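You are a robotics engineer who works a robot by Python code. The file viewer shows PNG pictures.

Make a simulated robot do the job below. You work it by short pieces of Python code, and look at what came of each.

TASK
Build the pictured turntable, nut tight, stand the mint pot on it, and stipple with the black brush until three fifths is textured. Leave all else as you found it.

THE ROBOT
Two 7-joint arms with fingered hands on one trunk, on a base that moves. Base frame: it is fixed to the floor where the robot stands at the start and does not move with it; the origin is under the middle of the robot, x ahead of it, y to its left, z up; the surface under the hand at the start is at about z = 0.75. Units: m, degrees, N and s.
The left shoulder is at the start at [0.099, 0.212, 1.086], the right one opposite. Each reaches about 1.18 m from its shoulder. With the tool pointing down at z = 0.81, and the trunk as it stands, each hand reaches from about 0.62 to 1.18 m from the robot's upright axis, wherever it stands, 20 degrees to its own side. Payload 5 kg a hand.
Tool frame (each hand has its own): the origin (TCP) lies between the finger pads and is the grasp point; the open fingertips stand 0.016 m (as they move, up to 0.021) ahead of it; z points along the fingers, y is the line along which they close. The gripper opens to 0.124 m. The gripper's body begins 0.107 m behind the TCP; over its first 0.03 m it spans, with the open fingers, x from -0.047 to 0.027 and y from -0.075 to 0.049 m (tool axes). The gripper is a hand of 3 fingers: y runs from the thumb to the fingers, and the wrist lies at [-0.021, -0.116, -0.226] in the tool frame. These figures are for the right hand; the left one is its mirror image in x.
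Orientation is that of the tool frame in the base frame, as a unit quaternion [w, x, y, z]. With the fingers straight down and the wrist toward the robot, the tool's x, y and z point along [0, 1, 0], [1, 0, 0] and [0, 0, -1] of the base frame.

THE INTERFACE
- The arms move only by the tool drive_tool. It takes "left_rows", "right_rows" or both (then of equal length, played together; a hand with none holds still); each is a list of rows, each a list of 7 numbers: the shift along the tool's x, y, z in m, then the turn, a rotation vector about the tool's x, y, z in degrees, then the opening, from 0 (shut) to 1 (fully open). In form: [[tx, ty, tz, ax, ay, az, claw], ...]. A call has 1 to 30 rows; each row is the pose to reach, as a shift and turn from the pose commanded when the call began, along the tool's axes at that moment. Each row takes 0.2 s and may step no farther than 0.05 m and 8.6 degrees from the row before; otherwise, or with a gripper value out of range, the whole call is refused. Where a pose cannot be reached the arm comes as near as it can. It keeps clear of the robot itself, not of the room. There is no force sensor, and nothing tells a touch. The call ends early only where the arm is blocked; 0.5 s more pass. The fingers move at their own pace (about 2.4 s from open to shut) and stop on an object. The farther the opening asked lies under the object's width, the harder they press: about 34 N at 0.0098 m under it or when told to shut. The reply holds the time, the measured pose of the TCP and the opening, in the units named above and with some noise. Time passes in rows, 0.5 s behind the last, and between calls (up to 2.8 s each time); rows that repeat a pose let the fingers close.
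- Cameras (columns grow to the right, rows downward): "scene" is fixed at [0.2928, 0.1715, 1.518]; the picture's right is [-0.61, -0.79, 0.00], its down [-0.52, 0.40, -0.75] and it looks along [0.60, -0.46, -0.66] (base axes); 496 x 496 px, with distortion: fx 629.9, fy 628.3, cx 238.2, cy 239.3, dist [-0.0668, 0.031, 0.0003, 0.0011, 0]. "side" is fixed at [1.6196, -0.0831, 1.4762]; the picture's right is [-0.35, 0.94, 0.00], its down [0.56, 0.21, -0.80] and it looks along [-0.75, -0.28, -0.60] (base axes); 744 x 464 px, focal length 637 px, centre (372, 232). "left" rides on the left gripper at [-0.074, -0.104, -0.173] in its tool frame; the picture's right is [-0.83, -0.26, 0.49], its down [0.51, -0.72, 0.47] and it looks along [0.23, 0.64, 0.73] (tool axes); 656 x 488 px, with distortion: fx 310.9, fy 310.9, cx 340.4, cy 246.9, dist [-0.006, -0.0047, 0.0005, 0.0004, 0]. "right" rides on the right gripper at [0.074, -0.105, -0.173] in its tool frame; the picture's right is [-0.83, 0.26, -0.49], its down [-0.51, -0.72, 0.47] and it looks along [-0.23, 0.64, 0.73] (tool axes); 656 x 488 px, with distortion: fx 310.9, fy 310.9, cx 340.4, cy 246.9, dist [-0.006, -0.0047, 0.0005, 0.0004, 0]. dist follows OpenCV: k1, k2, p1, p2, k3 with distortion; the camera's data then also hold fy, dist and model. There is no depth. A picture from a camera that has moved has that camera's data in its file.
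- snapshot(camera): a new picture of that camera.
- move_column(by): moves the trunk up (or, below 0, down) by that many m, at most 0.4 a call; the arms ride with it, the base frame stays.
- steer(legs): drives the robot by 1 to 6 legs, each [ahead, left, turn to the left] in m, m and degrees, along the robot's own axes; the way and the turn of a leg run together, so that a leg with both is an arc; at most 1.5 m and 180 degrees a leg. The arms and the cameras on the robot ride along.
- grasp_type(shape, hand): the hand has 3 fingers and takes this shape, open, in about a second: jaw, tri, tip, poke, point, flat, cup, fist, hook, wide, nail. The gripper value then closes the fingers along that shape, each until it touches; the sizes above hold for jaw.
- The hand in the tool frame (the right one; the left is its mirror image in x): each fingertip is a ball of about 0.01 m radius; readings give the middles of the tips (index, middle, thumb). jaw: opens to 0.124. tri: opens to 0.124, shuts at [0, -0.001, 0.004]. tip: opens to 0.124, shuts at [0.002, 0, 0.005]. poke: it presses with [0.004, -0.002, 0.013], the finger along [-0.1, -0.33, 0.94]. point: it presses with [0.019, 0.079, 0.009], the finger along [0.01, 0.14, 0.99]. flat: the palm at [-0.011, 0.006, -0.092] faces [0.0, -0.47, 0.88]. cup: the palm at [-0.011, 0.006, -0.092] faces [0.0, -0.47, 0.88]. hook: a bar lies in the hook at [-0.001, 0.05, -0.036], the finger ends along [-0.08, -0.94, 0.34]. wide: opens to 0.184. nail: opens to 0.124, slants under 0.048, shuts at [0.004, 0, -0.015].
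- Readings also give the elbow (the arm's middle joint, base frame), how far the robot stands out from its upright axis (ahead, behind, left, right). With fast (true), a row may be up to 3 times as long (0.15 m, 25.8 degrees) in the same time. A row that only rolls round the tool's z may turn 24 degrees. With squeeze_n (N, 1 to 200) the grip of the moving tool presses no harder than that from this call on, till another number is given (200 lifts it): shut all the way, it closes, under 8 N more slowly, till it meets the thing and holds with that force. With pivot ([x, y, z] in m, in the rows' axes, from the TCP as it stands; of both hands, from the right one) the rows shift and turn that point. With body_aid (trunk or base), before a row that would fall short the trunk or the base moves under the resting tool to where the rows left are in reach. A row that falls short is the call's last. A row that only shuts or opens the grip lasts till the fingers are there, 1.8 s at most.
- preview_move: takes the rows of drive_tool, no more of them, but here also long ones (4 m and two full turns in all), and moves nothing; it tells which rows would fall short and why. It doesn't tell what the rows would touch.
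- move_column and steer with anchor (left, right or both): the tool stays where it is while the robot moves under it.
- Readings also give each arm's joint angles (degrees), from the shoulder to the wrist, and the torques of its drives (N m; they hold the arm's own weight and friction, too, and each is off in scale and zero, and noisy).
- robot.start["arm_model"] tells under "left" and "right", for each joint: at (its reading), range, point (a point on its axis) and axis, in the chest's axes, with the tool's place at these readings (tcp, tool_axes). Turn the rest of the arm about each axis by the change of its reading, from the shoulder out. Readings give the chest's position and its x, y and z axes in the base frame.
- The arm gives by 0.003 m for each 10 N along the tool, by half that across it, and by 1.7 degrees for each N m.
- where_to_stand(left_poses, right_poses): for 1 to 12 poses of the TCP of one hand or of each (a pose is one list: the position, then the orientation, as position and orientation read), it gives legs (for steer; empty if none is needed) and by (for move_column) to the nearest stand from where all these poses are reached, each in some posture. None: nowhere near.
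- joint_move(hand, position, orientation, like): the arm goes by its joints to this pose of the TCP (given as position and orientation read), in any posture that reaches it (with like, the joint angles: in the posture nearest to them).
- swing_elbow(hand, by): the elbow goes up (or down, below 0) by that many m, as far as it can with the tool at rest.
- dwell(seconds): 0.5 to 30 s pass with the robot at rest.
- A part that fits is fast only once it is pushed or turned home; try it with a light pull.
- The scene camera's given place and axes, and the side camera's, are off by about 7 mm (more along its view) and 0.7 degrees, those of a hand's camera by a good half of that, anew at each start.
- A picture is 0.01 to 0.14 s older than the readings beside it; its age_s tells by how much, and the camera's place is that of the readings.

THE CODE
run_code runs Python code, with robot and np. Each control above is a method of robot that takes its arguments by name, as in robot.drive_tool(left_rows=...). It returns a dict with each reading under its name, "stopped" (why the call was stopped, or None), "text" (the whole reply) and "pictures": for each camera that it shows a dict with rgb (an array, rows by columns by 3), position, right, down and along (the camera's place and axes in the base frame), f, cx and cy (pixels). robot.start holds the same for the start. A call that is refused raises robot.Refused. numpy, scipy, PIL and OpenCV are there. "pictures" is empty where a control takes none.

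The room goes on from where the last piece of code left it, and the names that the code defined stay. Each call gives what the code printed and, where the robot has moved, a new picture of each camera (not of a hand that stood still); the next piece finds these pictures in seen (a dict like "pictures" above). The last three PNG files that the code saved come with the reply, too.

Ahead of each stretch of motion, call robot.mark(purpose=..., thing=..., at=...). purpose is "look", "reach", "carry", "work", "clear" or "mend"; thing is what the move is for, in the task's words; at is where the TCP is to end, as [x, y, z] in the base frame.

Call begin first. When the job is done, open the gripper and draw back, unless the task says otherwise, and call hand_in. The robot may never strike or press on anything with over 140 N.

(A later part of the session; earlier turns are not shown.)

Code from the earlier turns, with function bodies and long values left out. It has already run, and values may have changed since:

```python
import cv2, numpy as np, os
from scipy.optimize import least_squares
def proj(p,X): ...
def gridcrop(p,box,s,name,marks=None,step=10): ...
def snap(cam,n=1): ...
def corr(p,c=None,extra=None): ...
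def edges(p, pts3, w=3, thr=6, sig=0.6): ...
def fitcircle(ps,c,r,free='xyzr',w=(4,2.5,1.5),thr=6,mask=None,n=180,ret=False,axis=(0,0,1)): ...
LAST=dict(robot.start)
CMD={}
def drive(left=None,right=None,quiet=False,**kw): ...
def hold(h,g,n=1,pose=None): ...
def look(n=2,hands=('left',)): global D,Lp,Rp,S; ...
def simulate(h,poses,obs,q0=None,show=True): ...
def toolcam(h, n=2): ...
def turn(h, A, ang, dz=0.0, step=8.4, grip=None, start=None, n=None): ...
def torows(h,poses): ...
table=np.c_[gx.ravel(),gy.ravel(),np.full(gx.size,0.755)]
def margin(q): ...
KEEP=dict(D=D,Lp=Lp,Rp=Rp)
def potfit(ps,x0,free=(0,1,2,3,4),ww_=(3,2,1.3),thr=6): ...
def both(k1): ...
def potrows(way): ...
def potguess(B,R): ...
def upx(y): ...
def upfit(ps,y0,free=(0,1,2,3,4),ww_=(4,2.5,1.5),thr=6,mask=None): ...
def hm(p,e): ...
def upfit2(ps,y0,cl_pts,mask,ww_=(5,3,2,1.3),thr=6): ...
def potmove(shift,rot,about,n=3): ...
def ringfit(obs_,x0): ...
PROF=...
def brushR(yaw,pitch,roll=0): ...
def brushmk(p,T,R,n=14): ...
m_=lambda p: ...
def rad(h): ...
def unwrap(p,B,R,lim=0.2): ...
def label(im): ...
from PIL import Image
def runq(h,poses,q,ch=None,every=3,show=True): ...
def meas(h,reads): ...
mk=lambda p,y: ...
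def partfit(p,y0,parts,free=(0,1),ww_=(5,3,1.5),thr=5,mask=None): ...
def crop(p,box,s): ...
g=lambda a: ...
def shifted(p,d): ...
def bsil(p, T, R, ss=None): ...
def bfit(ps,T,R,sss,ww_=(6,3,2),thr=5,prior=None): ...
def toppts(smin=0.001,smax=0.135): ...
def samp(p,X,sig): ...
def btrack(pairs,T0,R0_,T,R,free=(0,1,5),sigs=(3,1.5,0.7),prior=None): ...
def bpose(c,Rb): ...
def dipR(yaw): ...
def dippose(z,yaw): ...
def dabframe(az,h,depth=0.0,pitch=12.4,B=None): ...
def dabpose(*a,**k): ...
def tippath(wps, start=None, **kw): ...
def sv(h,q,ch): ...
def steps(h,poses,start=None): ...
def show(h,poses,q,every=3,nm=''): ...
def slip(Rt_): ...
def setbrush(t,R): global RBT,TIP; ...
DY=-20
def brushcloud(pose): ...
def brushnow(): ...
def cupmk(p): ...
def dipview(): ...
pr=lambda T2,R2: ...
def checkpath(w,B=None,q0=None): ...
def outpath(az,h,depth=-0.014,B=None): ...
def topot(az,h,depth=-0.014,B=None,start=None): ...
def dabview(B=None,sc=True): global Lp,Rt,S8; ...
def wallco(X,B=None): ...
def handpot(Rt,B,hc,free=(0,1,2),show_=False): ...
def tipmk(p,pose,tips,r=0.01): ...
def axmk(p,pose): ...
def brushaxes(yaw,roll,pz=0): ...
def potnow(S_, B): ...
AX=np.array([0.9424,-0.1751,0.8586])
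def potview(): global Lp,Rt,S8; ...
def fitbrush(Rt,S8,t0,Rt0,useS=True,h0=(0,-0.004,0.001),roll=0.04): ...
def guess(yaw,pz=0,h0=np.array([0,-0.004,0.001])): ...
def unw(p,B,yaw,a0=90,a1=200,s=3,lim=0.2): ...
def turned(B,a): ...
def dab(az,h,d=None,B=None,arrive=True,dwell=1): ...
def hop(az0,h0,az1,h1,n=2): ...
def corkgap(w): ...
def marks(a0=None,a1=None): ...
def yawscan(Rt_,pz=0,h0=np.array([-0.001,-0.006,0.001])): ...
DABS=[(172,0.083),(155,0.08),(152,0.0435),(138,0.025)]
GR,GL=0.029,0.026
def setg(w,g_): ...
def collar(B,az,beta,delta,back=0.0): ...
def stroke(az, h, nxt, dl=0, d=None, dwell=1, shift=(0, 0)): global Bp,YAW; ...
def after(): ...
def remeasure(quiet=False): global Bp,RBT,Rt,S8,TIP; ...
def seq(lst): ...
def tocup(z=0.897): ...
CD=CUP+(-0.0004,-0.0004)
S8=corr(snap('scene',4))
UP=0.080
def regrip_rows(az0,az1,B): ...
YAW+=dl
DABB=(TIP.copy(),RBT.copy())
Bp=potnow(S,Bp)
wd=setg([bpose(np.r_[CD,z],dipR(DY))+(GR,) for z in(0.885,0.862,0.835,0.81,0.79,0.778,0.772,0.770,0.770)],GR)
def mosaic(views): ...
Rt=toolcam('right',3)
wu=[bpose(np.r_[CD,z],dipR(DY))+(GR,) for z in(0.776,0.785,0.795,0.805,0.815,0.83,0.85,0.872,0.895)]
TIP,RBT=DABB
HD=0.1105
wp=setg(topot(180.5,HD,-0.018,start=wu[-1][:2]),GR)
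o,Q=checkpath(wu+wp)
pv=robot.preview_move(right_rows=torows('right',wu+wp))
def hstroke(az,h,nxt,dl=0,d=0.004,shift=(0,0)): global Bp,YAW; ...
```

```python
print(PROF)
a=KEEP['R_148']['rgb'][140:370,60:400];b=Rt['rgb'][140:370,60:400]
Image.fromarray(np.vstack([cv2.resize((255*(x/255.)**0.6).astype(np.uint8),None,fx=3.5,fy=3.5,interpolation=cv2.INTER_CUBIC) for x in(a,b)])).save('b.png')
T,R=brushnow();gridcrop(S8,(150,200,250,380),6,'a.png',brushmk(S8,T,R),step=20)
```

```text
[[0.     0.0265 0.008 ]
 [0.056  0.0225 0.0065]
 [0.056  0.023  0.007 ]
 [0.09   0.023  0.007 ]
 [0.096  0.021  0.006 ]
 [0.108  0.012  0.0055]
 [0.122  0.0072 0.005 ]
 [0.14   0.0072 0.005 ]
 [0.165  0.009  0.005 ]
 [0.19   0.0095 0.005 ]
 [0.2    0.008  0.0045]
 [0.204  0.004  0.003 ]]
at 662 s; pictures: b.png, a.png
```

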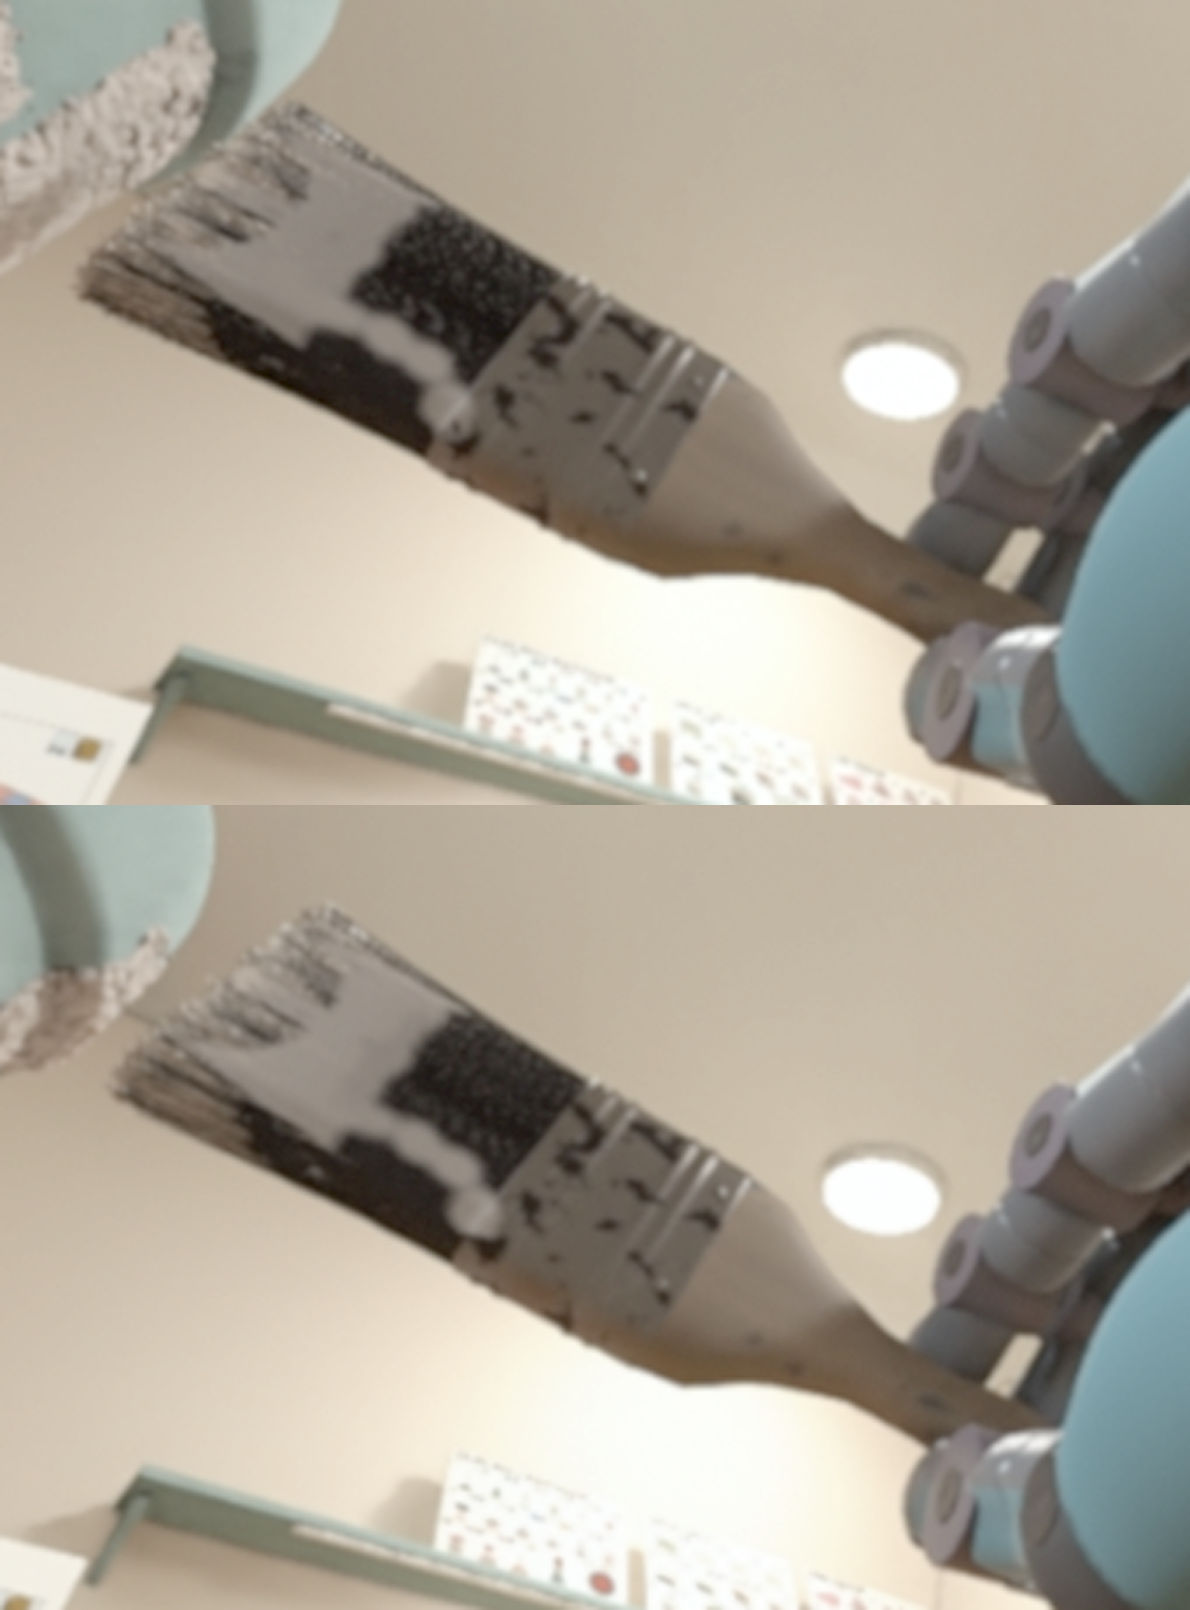

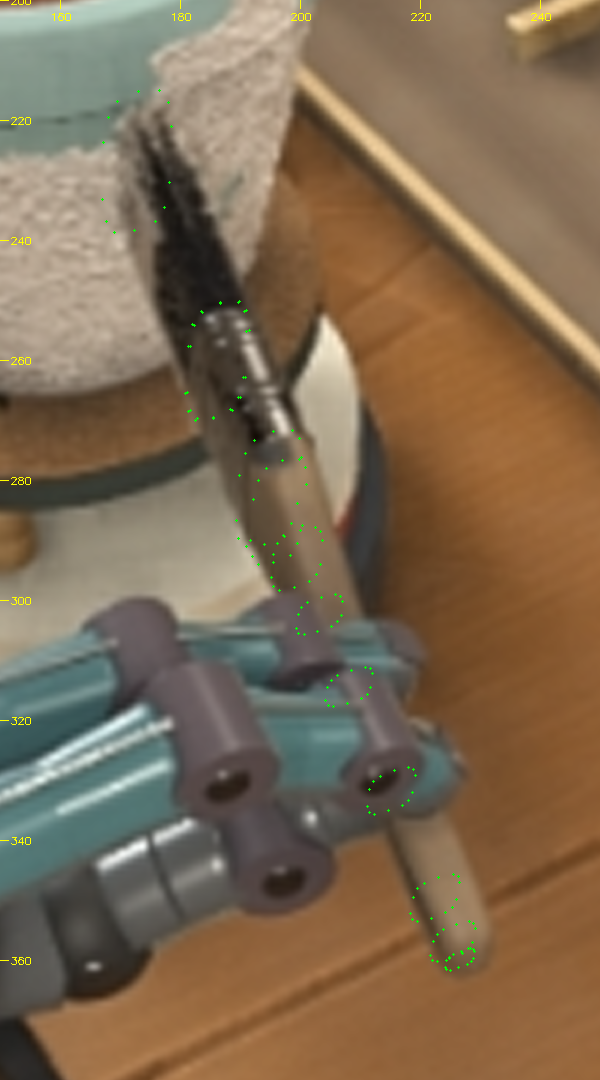

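```python
def fitseat(p,t0,R0_):
    P1,R1=CMD['right'];pz=np.degrees(np.arcsin(R0_[2,0]))
    def pose(v): R=brushaxes(v[1],2.3,pz);return np.array([0,v[2],0.001])+R[:,0]*v[0],R
    v=np.array([t0[0],np.degrees(np.arctan2(R0_[1,0],R0_[0,0])),-0.0065]);ss=np.linspace(0.026,0.135,60)
    for ww in(5,3,2):
        t,R=pose(v);T,Rw=P1+R1@t,R1@R;Cs=bsil(p,T,Rw,ss);E=[edges(p,c,ww,5) for c in Cs];Ls=[(c-T)@Rw for c in Cs]
        def f(v):
            t,R=pose(v);return np.concatenate([((proj(p,P1+R1@t+l@(R1@R).T)-e)*n).sum(1)[ok] for l,(e,n,ok) in zip(Ls,E)])
        s=least_squares(f,v,loss='soft_l1',f_scale=0.5,x_scale=[1e-3,0.5,1e-3]);v=s.x
    return pose(v)+(v,np.median(np.abs(s.fun)),len(s.fun))
old={k:x for k,x in Rt.items() if k!='_g'};old['rgb']=KEEP['R_148']['rgb']
for p in(old,Rt):
    t,R,v,e,n=fitseat(p,np.array([0.156,0,0]),RBT);print((t*1000).round(1),v.round(4),e.round(2),n)
print(TIP)
```

```text
[156.2  -2.    2.8] [ 0.1563  2.0918 -0.0077] 0.33 83
[152.4   1.2   2.7] [ 0.1526  3.2962 -0.0076] 0.38 86
[0.1578 0.0008 0.003 ]
at 662 s; pictures: none, as the robot has not moved
```

```python
def reseat():
    global TIP,RBT,Rt,S8,Bp
    Rt=toolcam('right',3);S8=corr(snap('scene',6));t,R,v,e,n=fitseat(Rt,TIP-(0.0017,0,0),RBT)
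    ok=e<0.6 and n>60 and np.linalg.norm(t+(0.0017,-0.0004,0.0003)-TIP)<0.008
    if ok: TIP,RBT=t+(0.0017,-0.0004,0.0003),R
    Bp=potnow(S8,Bp);print('tip',(TIP*1000).round(1),'yaw %.1f res %.2f n %d'%(v[1],e,n),'w',LAST['right_width'],'pot',Bp[:2].round(4),'cork',fitcircle([S8],AX,0.074,'xy')[0][:2].round(4),ok);return ok
def view():
    marks(int(110-YAW),int(220-YAW));gridcrop(S8,(90,170,225,320),6.5,'a.png',None,step=20)
def cframe(az,h,depth,B=None,pitch=4.5):
    c,R=dabframe(az,h,0,pitch=pitch,B=B);a=np.radians(az);u=np.array([np.cos(a),np.sin(a),0])
    return c+u*(0.081+(h-0.116)*0.0724-(0.0505+0.0256*h/0.116))+R[:,0]*depth,R
def cstroke(az,h,nxt,dl=0,d=0.006,shift=(0,0),go=True):
    global YAW,Bp
    w=[bpose(*cframe(az,h,x))+(GR,) for x in(-0.008,-0.002,d,d,-0.003,-0.011)];B1=turned(Bp,dl)+np.r_[shift,0]
    if steps('right',w[:1])[1]>4 or steps('right',w[:1])[0]>0.012: w=setg(tippath([cframe(az,h,-0.009)],n=3),GR)[:2]+w
    n=3
    if nxt is not None: w+=setg(tippath([nxt(B1)],start=w[-1][:2],n=n),GR)
    if not go: return w
    if dl:
        wl=turn('left',AX,dl,n=n);wl=[(p+np.r_[shift,0]*(i+1)/n,R,g_) for i,(p,R,g_) in enumerate(wl)]
        r=drive(left=setg(hold('left',GL,len(w)-n)+wl,GL),right=w,squeeze_n=30,quiet=True)
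    else: r=drive(right=w,squeeze_n=30,quiet=True)
    DABS.append((az-YAW,h));YAW+=dl;Bp=B1;return r
reseat();HC=0.1115
w=cstroke(165,HC,lambda B:cframe(164,HC,-0.012,B),dl=12.5,go=False);o,Q=checkpath(w)
if o[:,6].min()>0.05 and min(margin(q) for q in Q)>5:
    robot.mark(purpose='work',thing='stipple the mint pot with the black brush',at=[float(x) for x in w[-1][0]])
    cstroke(165,HC,lambda B:cframe(164,HC,-0.012,B),dl=12.5);reseat();view()
```

```text
tip [157.8   0.8   3. ] yaw 4.6 res 0.26 n 40 w 0.0067 pot [ 0.9404 -0.1748] cork [ 0.9429 -0.1717] False
 n 11 sv min 0.177 dqmax 5 margin 18 cam 0.42 table 0.099 end [ 60.  37. -81. 104.  94.  94. -75.] [0.36 0.29 0.97]
brush: cup pot turntable | hand: cup pot turntable | other arm
[0.112 0.    0.089 0.091 0.13  0.139 0.226] [0 4 0 0 4 0 4] steps [0.015 5.317]
tip [154.5  -2.8   3. ] yaw 2.4 res 0.33 n 82 w 0.0067 pot [ 0.9411 -0.1748] cork [ 0.9423 -0.1714] True
at 669 s; pictures: scene, right, left, side, b.png, c.png, a.png
```

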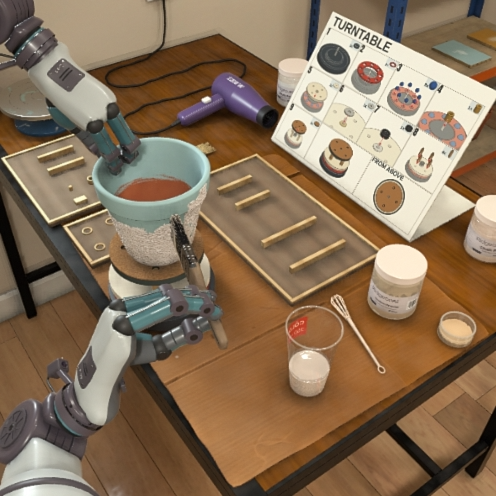

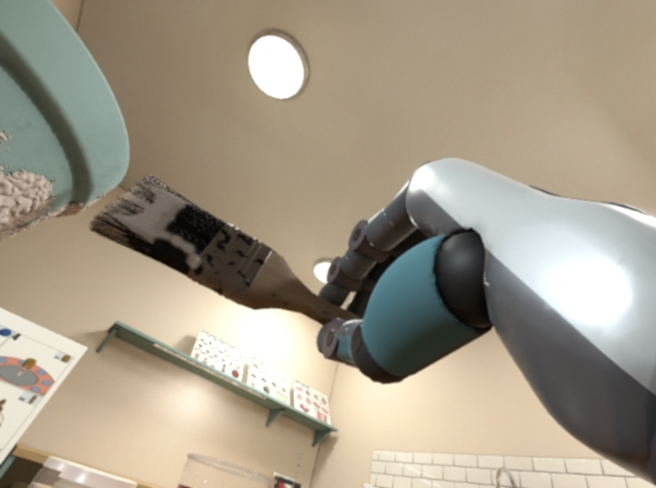

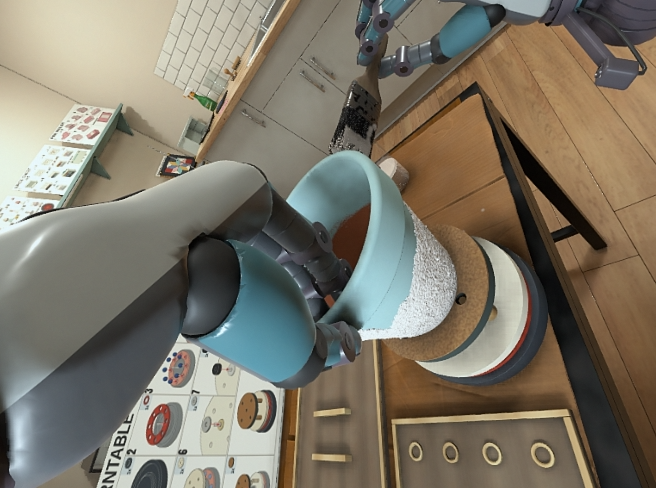

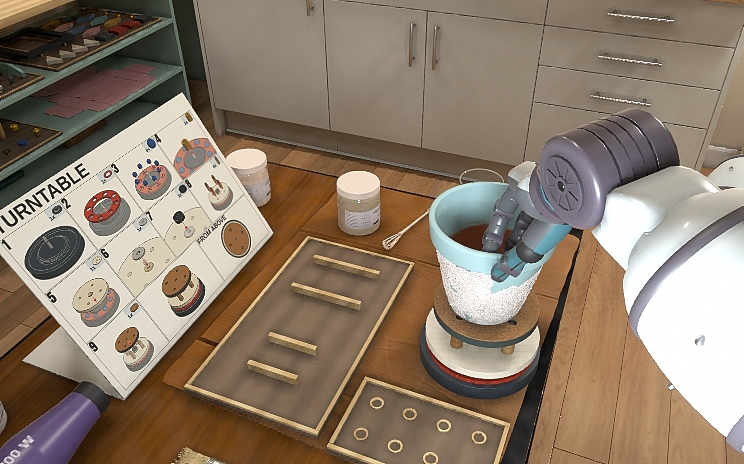

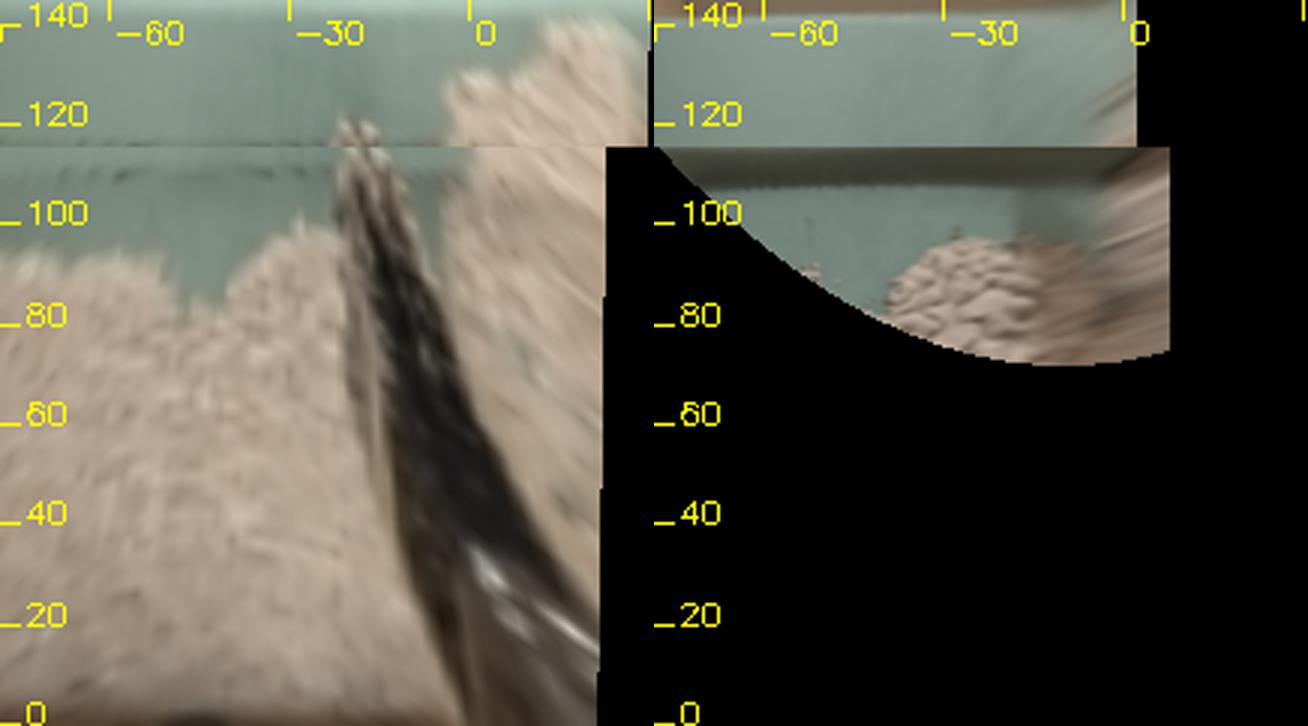

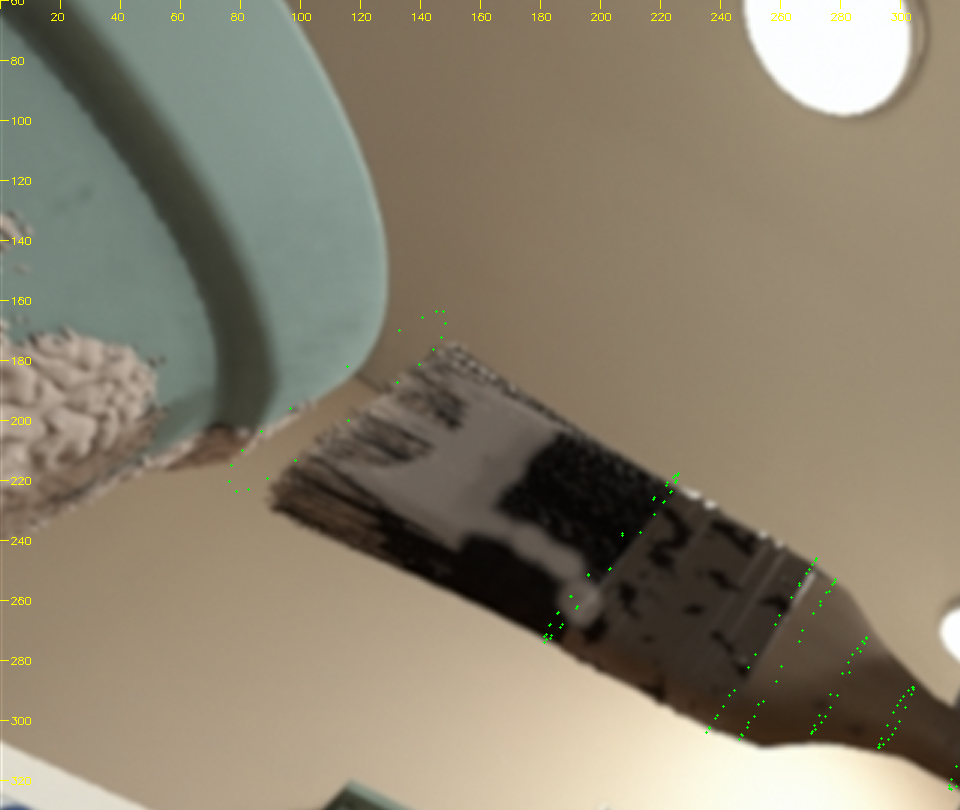

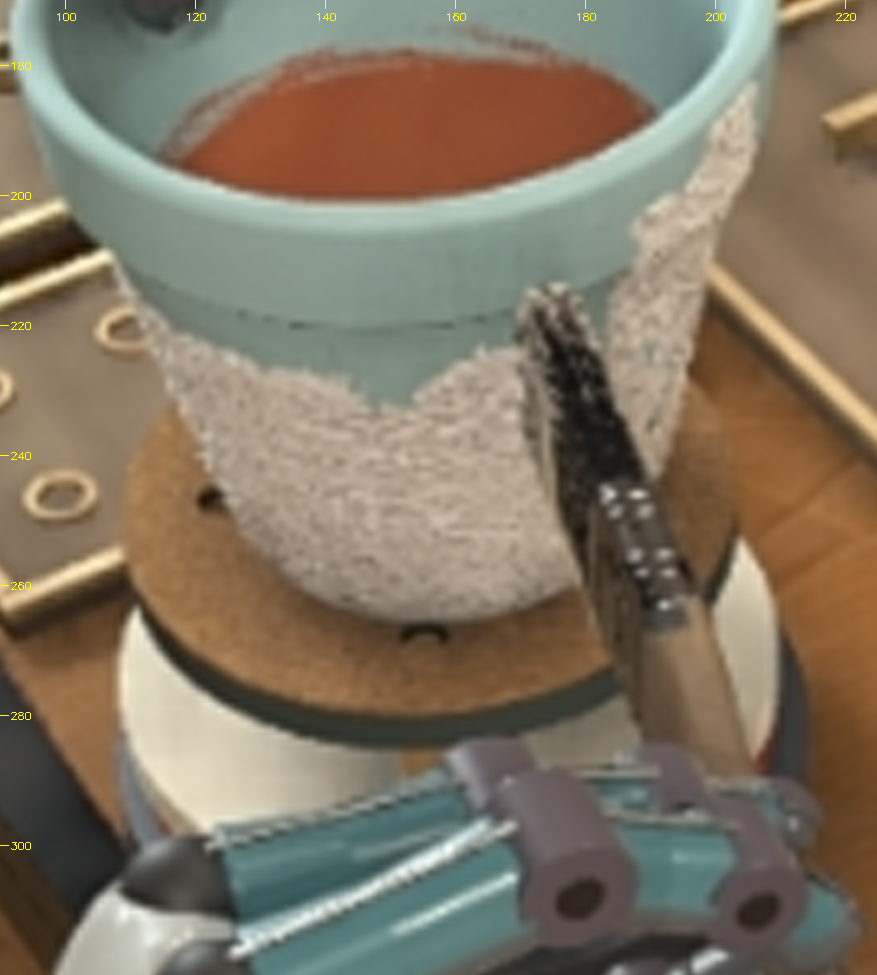

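```python
robot.mark(purpose='work',thing='stipple the mint pot with the black brush',at=[float(x) for x in bpose(*cframe(177.5,HC,-0.012))[0]])
w=cstroke(164,HC,lambda B:cframe(177.7,HC,-0.012,B),go=False);o,Q=checkpath(w)
cstroke(164,HC,lambda B:cframe(177.7,HC,-0.012,B));reseat();view()
```

```text
n 9 sv min 0.161 dqmax 9 margin 21 cam 0.41 table 0.084 end [ 65.  41. -82.  99.  94.  83. -58.] [0.33 0.28 1.  ]
brush: cup pot turntable | hand: cup pot turntable | other arm
[0.083 0.    0.089 0.059 0.127 0.137 0.213] [8 2 1 8 2 2 2] steps [0.033 7.584]
tip [154.1  -4.6   3. ] yaw 1.8 res 0.29 n 80 w 0.0066 pot [ 0.941  -0.1745] cork [ 0.9423 -0.171 ] True
at 671 s; pictures: scene, right, side, b.png, c.png, a.png
```

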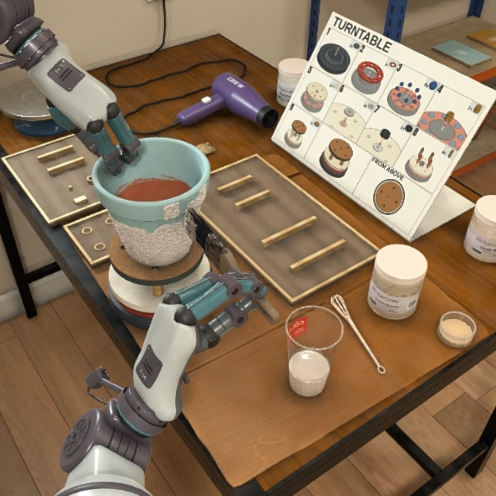

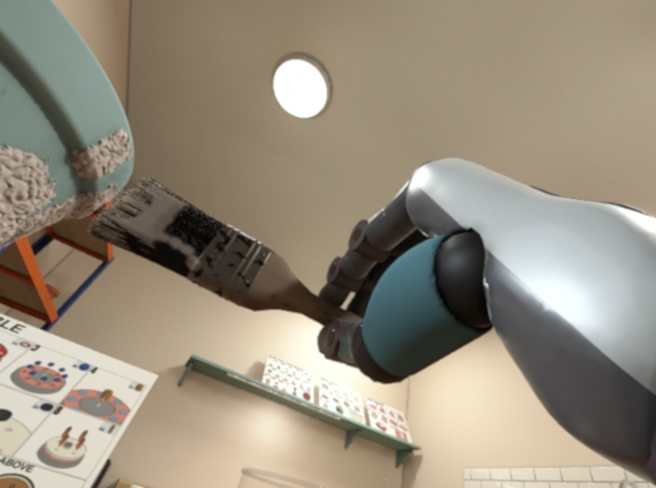

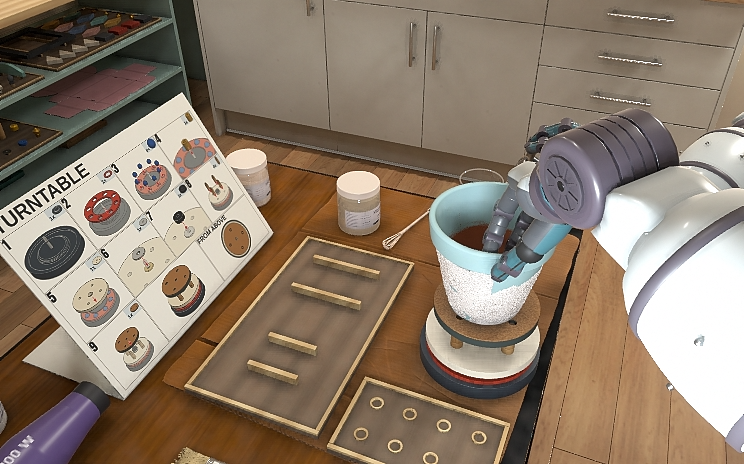

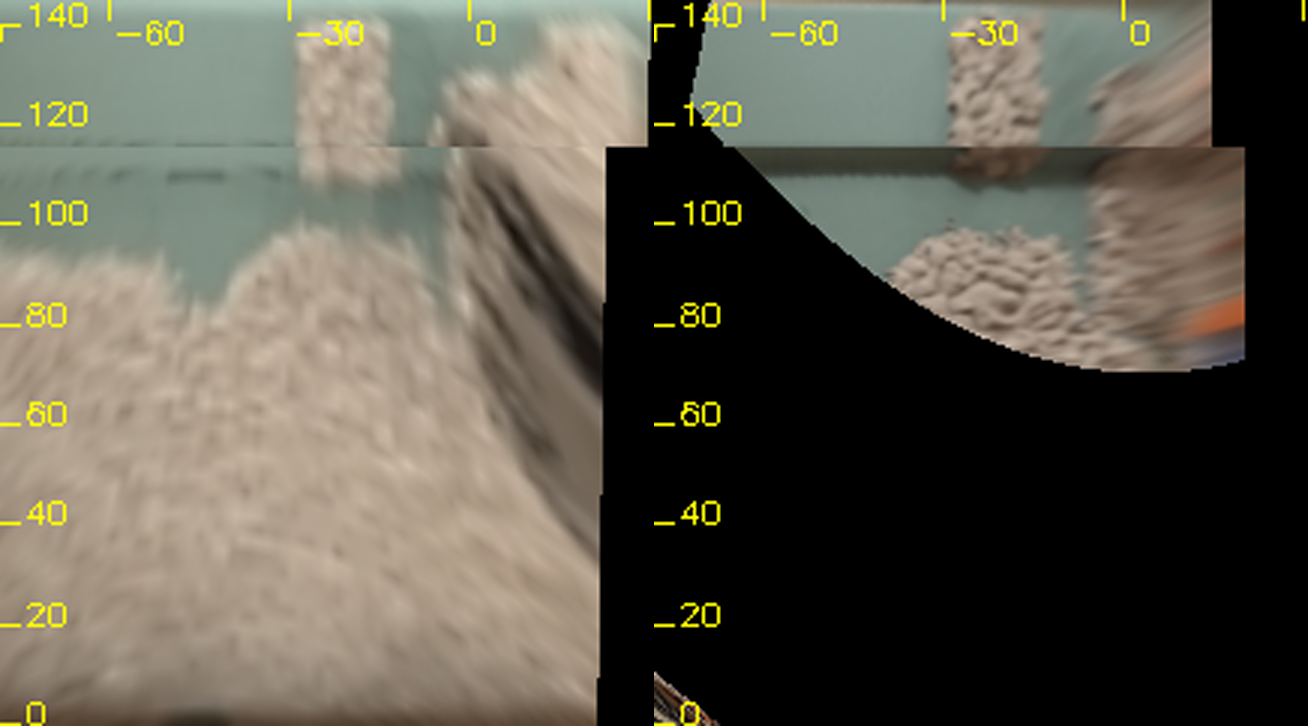

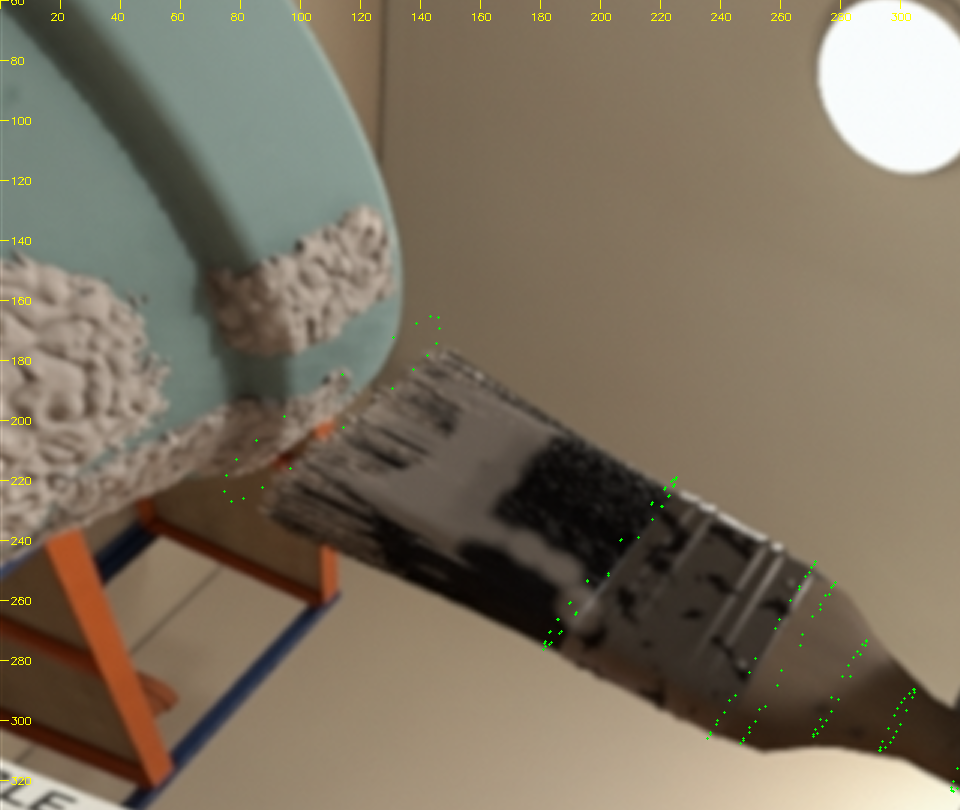

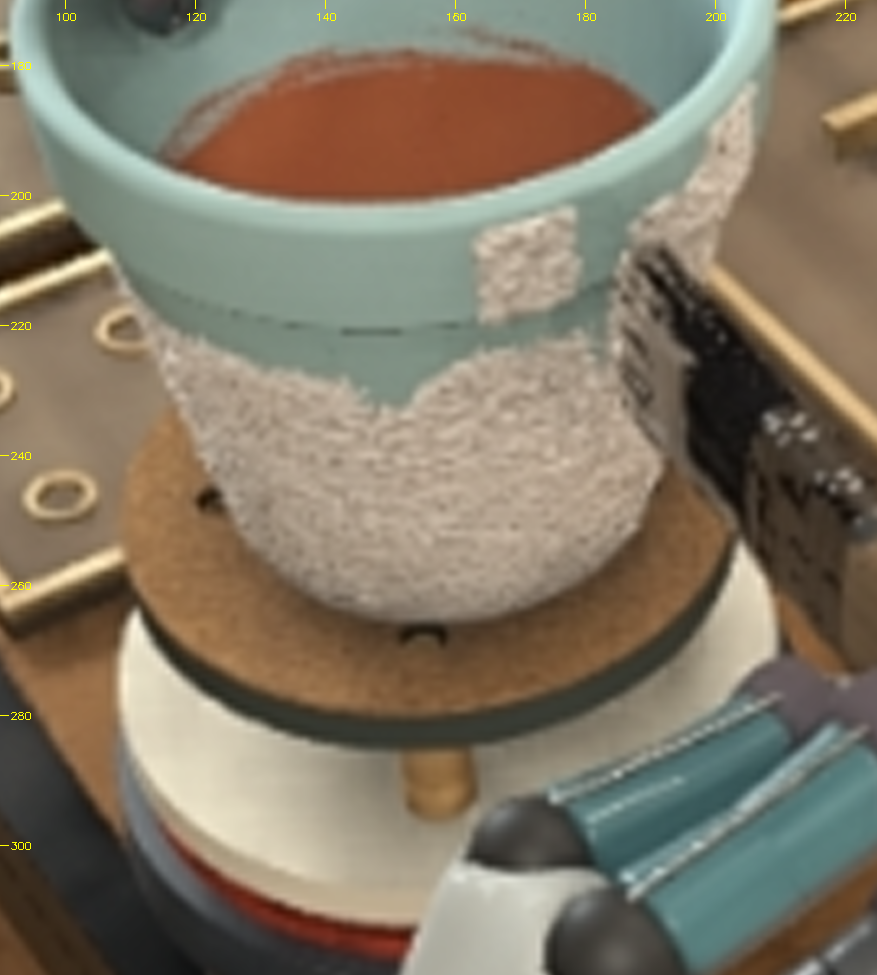

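```python
robot.mark(purpose='work',thing='stipple the mint pot with the black brush',at=[float(x) for x in bpose(*cframe(148,HC,-0.012))[0]])
w=cstroke(178.7,HC,lambda B:cframe(162,HC,-0.012,B),dl=13,go=False);print(steps('right',w))
simulate('left',turn('left',AX,13,n=3),{'table':table})
def cstroke2(az,h,nxt,n,dl=0,d=0.006,go=True):
    global YAW,Bp
    w=[bpose(*cframe(az,h,x))+(GR,) for x in(-0.007,-0.001,d,d,-0.003,-0.011)];B1=turned(Bp,dl)
    w+=setg(tippath([nxt(B1)],start=w[-1][:2],n=n),GR)
    if not go: return w
    if dl: r=drive(left=setg(hold('left',GL,len(w)-n)+turn('left',AX,dl,n=n),GL),right=w,squeeze_n=30,quiet=True)
    else: r=drive(right=w,squeeze_n=30,quiet=True)
    DABS.append((az-YAW,h));YAW+=dl;Bp=B1;return r
w=cstroke2(178.7,HC,lambda B:cframe(162,HC,-0.012,B),4,dl=13,go=False)
w2=[bpose(*cframe(a,HC,-0.012))+(GR,) for a in(158,153,148,143,138,133)]
o,Q=checkpath(w+w2);print(np.array(Q).round()[-7:])
cstroke2(178.7,HC,lambda B:cframe(162,HC,-0.012,B),4,dl=13)
if reseat():
    cstroke2(162,HC,lambda B:cframe(148,HC,-0.012,B),4);reseat()
view();print(LAST['right_joint angles'],LAST['left_joint angles'])
```

```text
[0.039 9.245]
left q [  80.   55.  -58.  112. -114.   56.  165.] err 0.0000 elbow [1.42 0.27 1.13] xmax 1.42 {'table': 0.218}
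 n 16 sv min 0.160 dqmax 8 margin 2 cam 0.40 table 0.081 end [  49.   18.  -74.  100.   76.  113. -108.] [0.51 0.32 0.87]
brush: cup pot turntable | hand: cup pot turntable | other arm
[0.081 0.    0.089 0.057 0.127 0.137 0.206] [ 5  2  1  5  2  2 15] steps [0.027 6.309]
[[  59.   36.  -80.  104.   93.   96.  -77.]
 [  58.   34.  -80.  105.   92.  100.  -82.]
 [  57.   32.  -80.  105.   90.  104.  -87.]
 [  56.   29.  -79.  104.   88.  107.  -93.]
 [  55.   25.  -79.  103.   85.  111.  -98.]
 [  53.   22.  -78.  102.   81.  113. -104.]
 [  49.   18.  -74.  100.   76.  113. -108.]]
tip [153.2  -2.4   3. ] yaw 2.2 res 0.34 n 79 w 0.0071 pot [ 0.9412 -0.1751] cork [ 0.9416 -0.1714] True
tip [153.1  -2.1   3. ] yaw 2.3 res 0.39 n 89 w 0.0075 pot [ 0.9412 -0.1752] cork [ 0.9419 -0.1715] True
[48.9, 26.9, -71.1, 104.4, 83.4, 100.5, -92.6] [79.1, 54.6, -56.9, 112.4, -114.9, 56.1, 164.8]
at 677 s; pictures: scene, right, left, side, b.png, c.png, a.png
```

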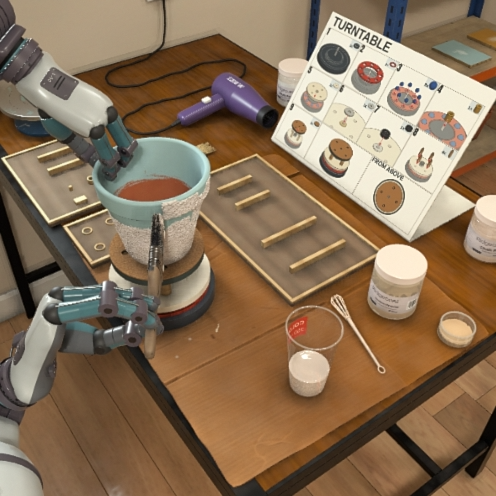

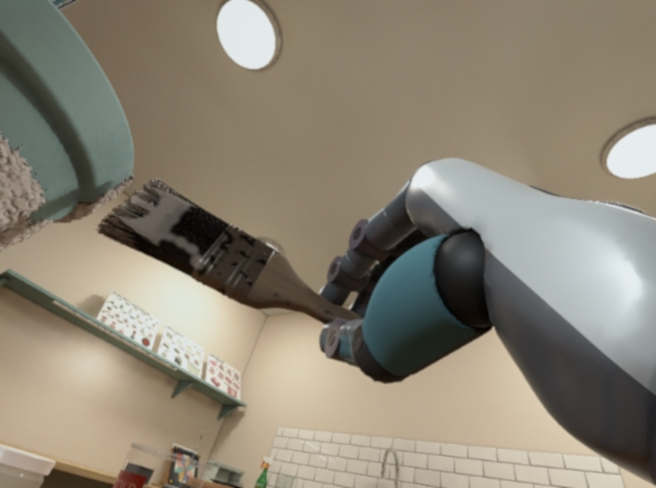

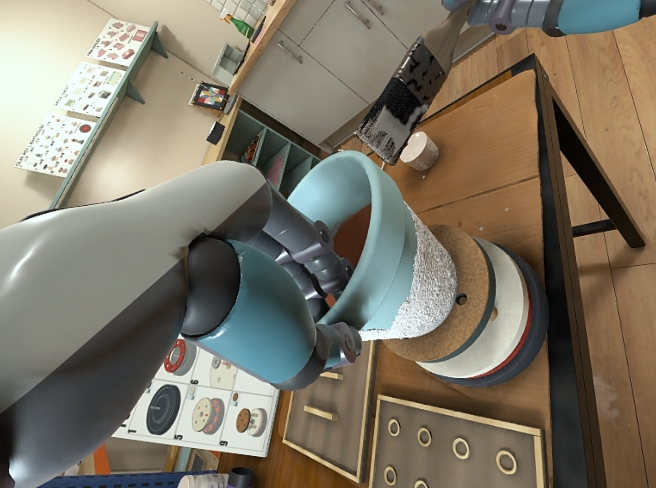

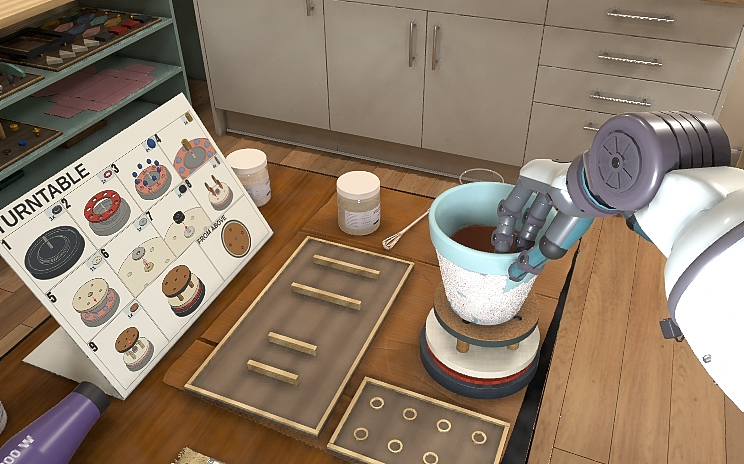

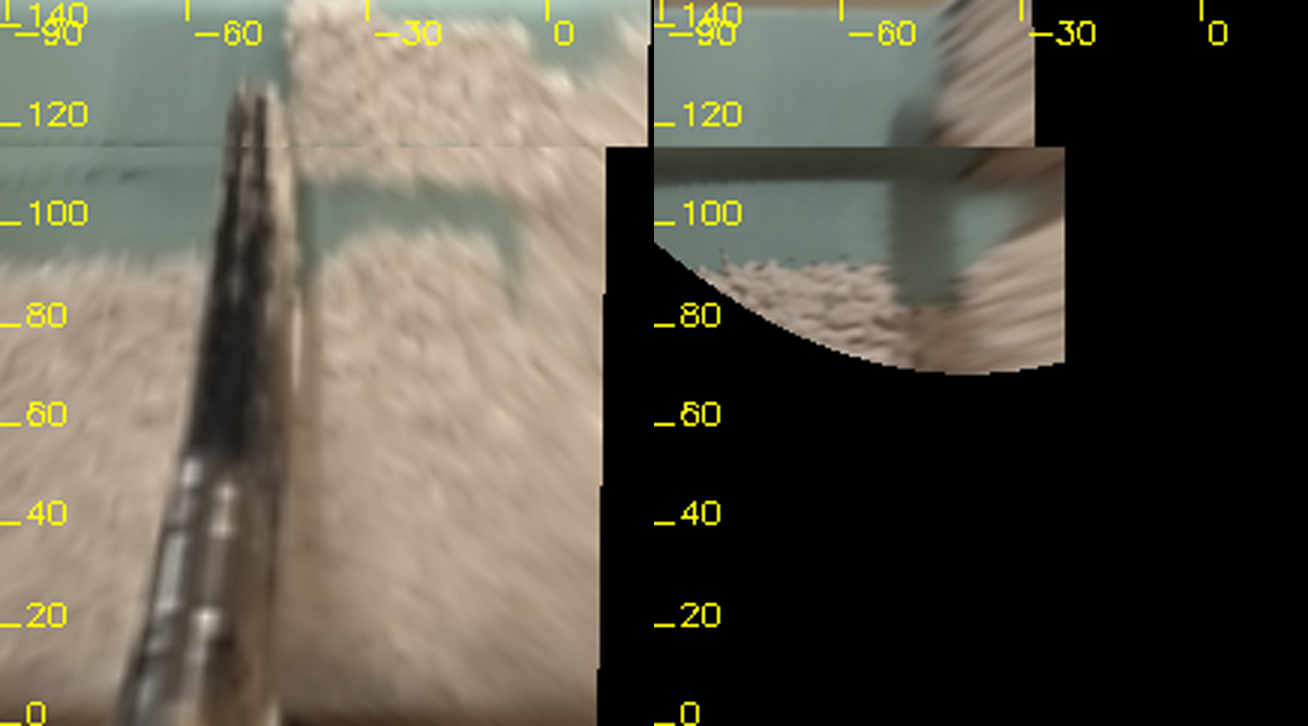

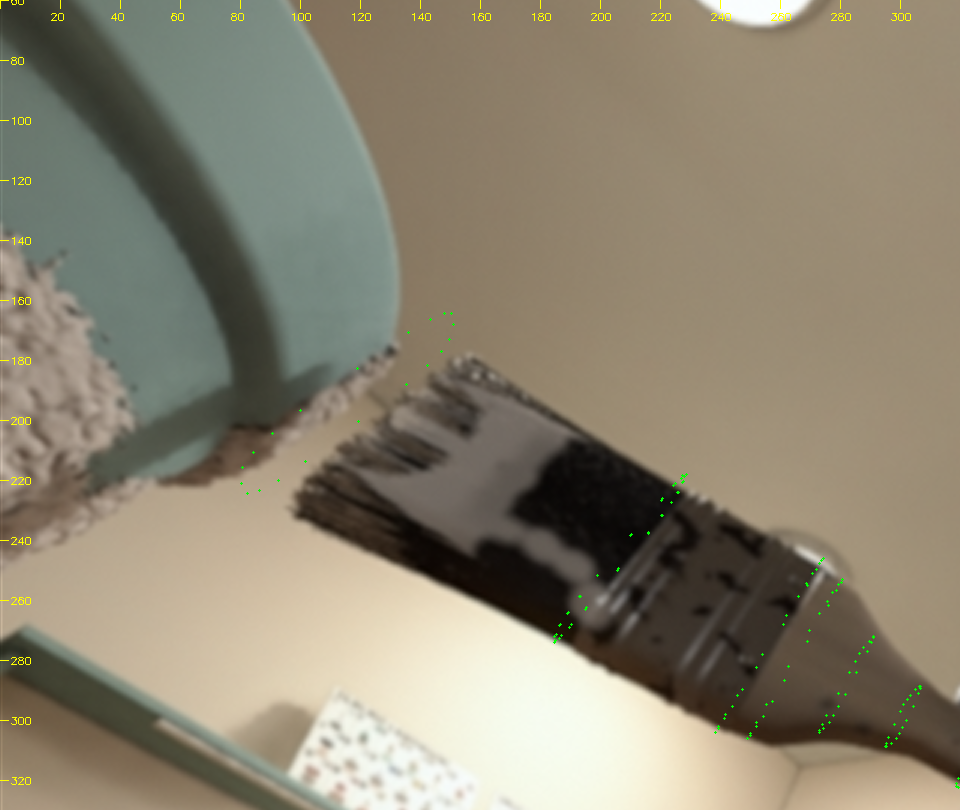

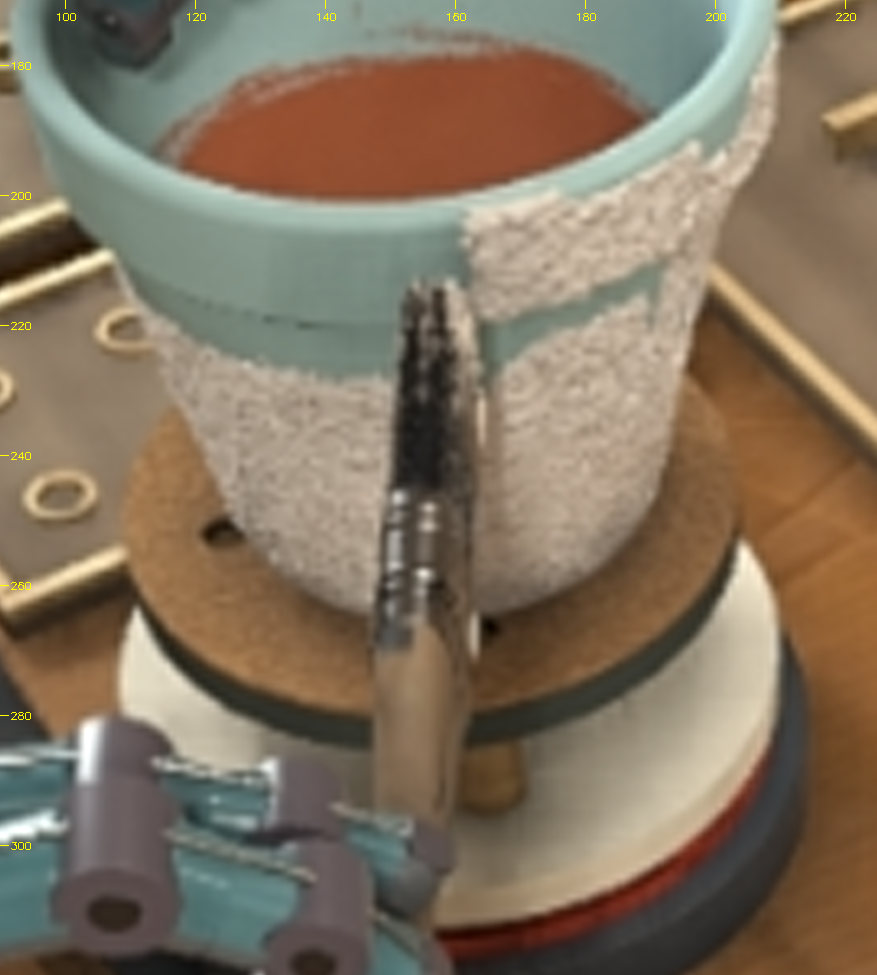

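```python
HC=0.1100
wa=cstroke2(147.5,HC,lambda B:cframe(133.3,HC,-0.012,B),4,go=False)
wb=[bpose(*cframe(133.3,HC,x))+(GR,) for x in(-0.007,0.006,-0.011)]
wb+=setg(tippath([dabframe(135,UP,-0.014)],start=wb[-1][:2],n=3),GR)+dab(135,UP)
wb+=setg(tippath([dabframe(150,UP,-0.013)],start=wb[-1][:2],n=4),GR)
o,Q=checkpath(wa+wb);print(np.array(Q).round()[8::2])
pv=robot.preview_move(right_rows=torows('right',wa+wb));print(pv['text'].split('\n')[0])
robot.mark(purpose='work',thing='stipple the mint pot with the black brush',at=[float(x) for x in wa[-1][0]])
if 'every row is in reach' in pv['text']:
    cstroke2(147.5,HC,lambda B:cframe(133.3,HC,-0.012,B),4);reseat();view();print(LAST['right_joint angles'],LAST['right_elbow'])
```

```text
n 26 sv min 0.174 dqmax 8 margin 2 cam 0.46 table 0.093 end [ 47.  22. -69.  94.  82. 103. -79.] [0.47 0.34 0.87]
brush: cup pot turntable | hand: cup pot turntable | other arm
[0.162 0.    0.055 0.147 0.122 0.111 0.169] [25  2 23 25 18 18 11] steps [0.03  5.667]
[[  47.   18.  -71.  100.   76.  109. -105.]
 [  47.   16.  -71.   99.   75.  110. -107.]
 [  47.   17.  -71.  100.   75.  110. -107.]
 [  45.   14.  -69.   92.   74.  113.  -95.]
 [  45.   12.  -68.   89.   74.  113.  -92.]
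 [  46.   11.  -67.   88.   74.  113.  -92.]
 [  45.   12.  -68.   89.   74.  113.  -92.]
 [  45.   14.  -68.   90.   75.  111.  -90.]
 [  46.   21.  -69.   94.   81.  104.  -80.]]
every row is in reach
tip [154.1  -2.1   3. ] yaw 2.3 res 0.48 n 89 w 0.0075 pot [ 0.9413 -0.1751] cork [ 0.9416 -0.1711] True
[36.2, 11.8, -57.4, 99.7, 66.3, 98.5, -102.5] [0.5512, 0.4102, 0.8256]
at 680 s; pictures: scene, right, side, b.png, c.png, a.png
```

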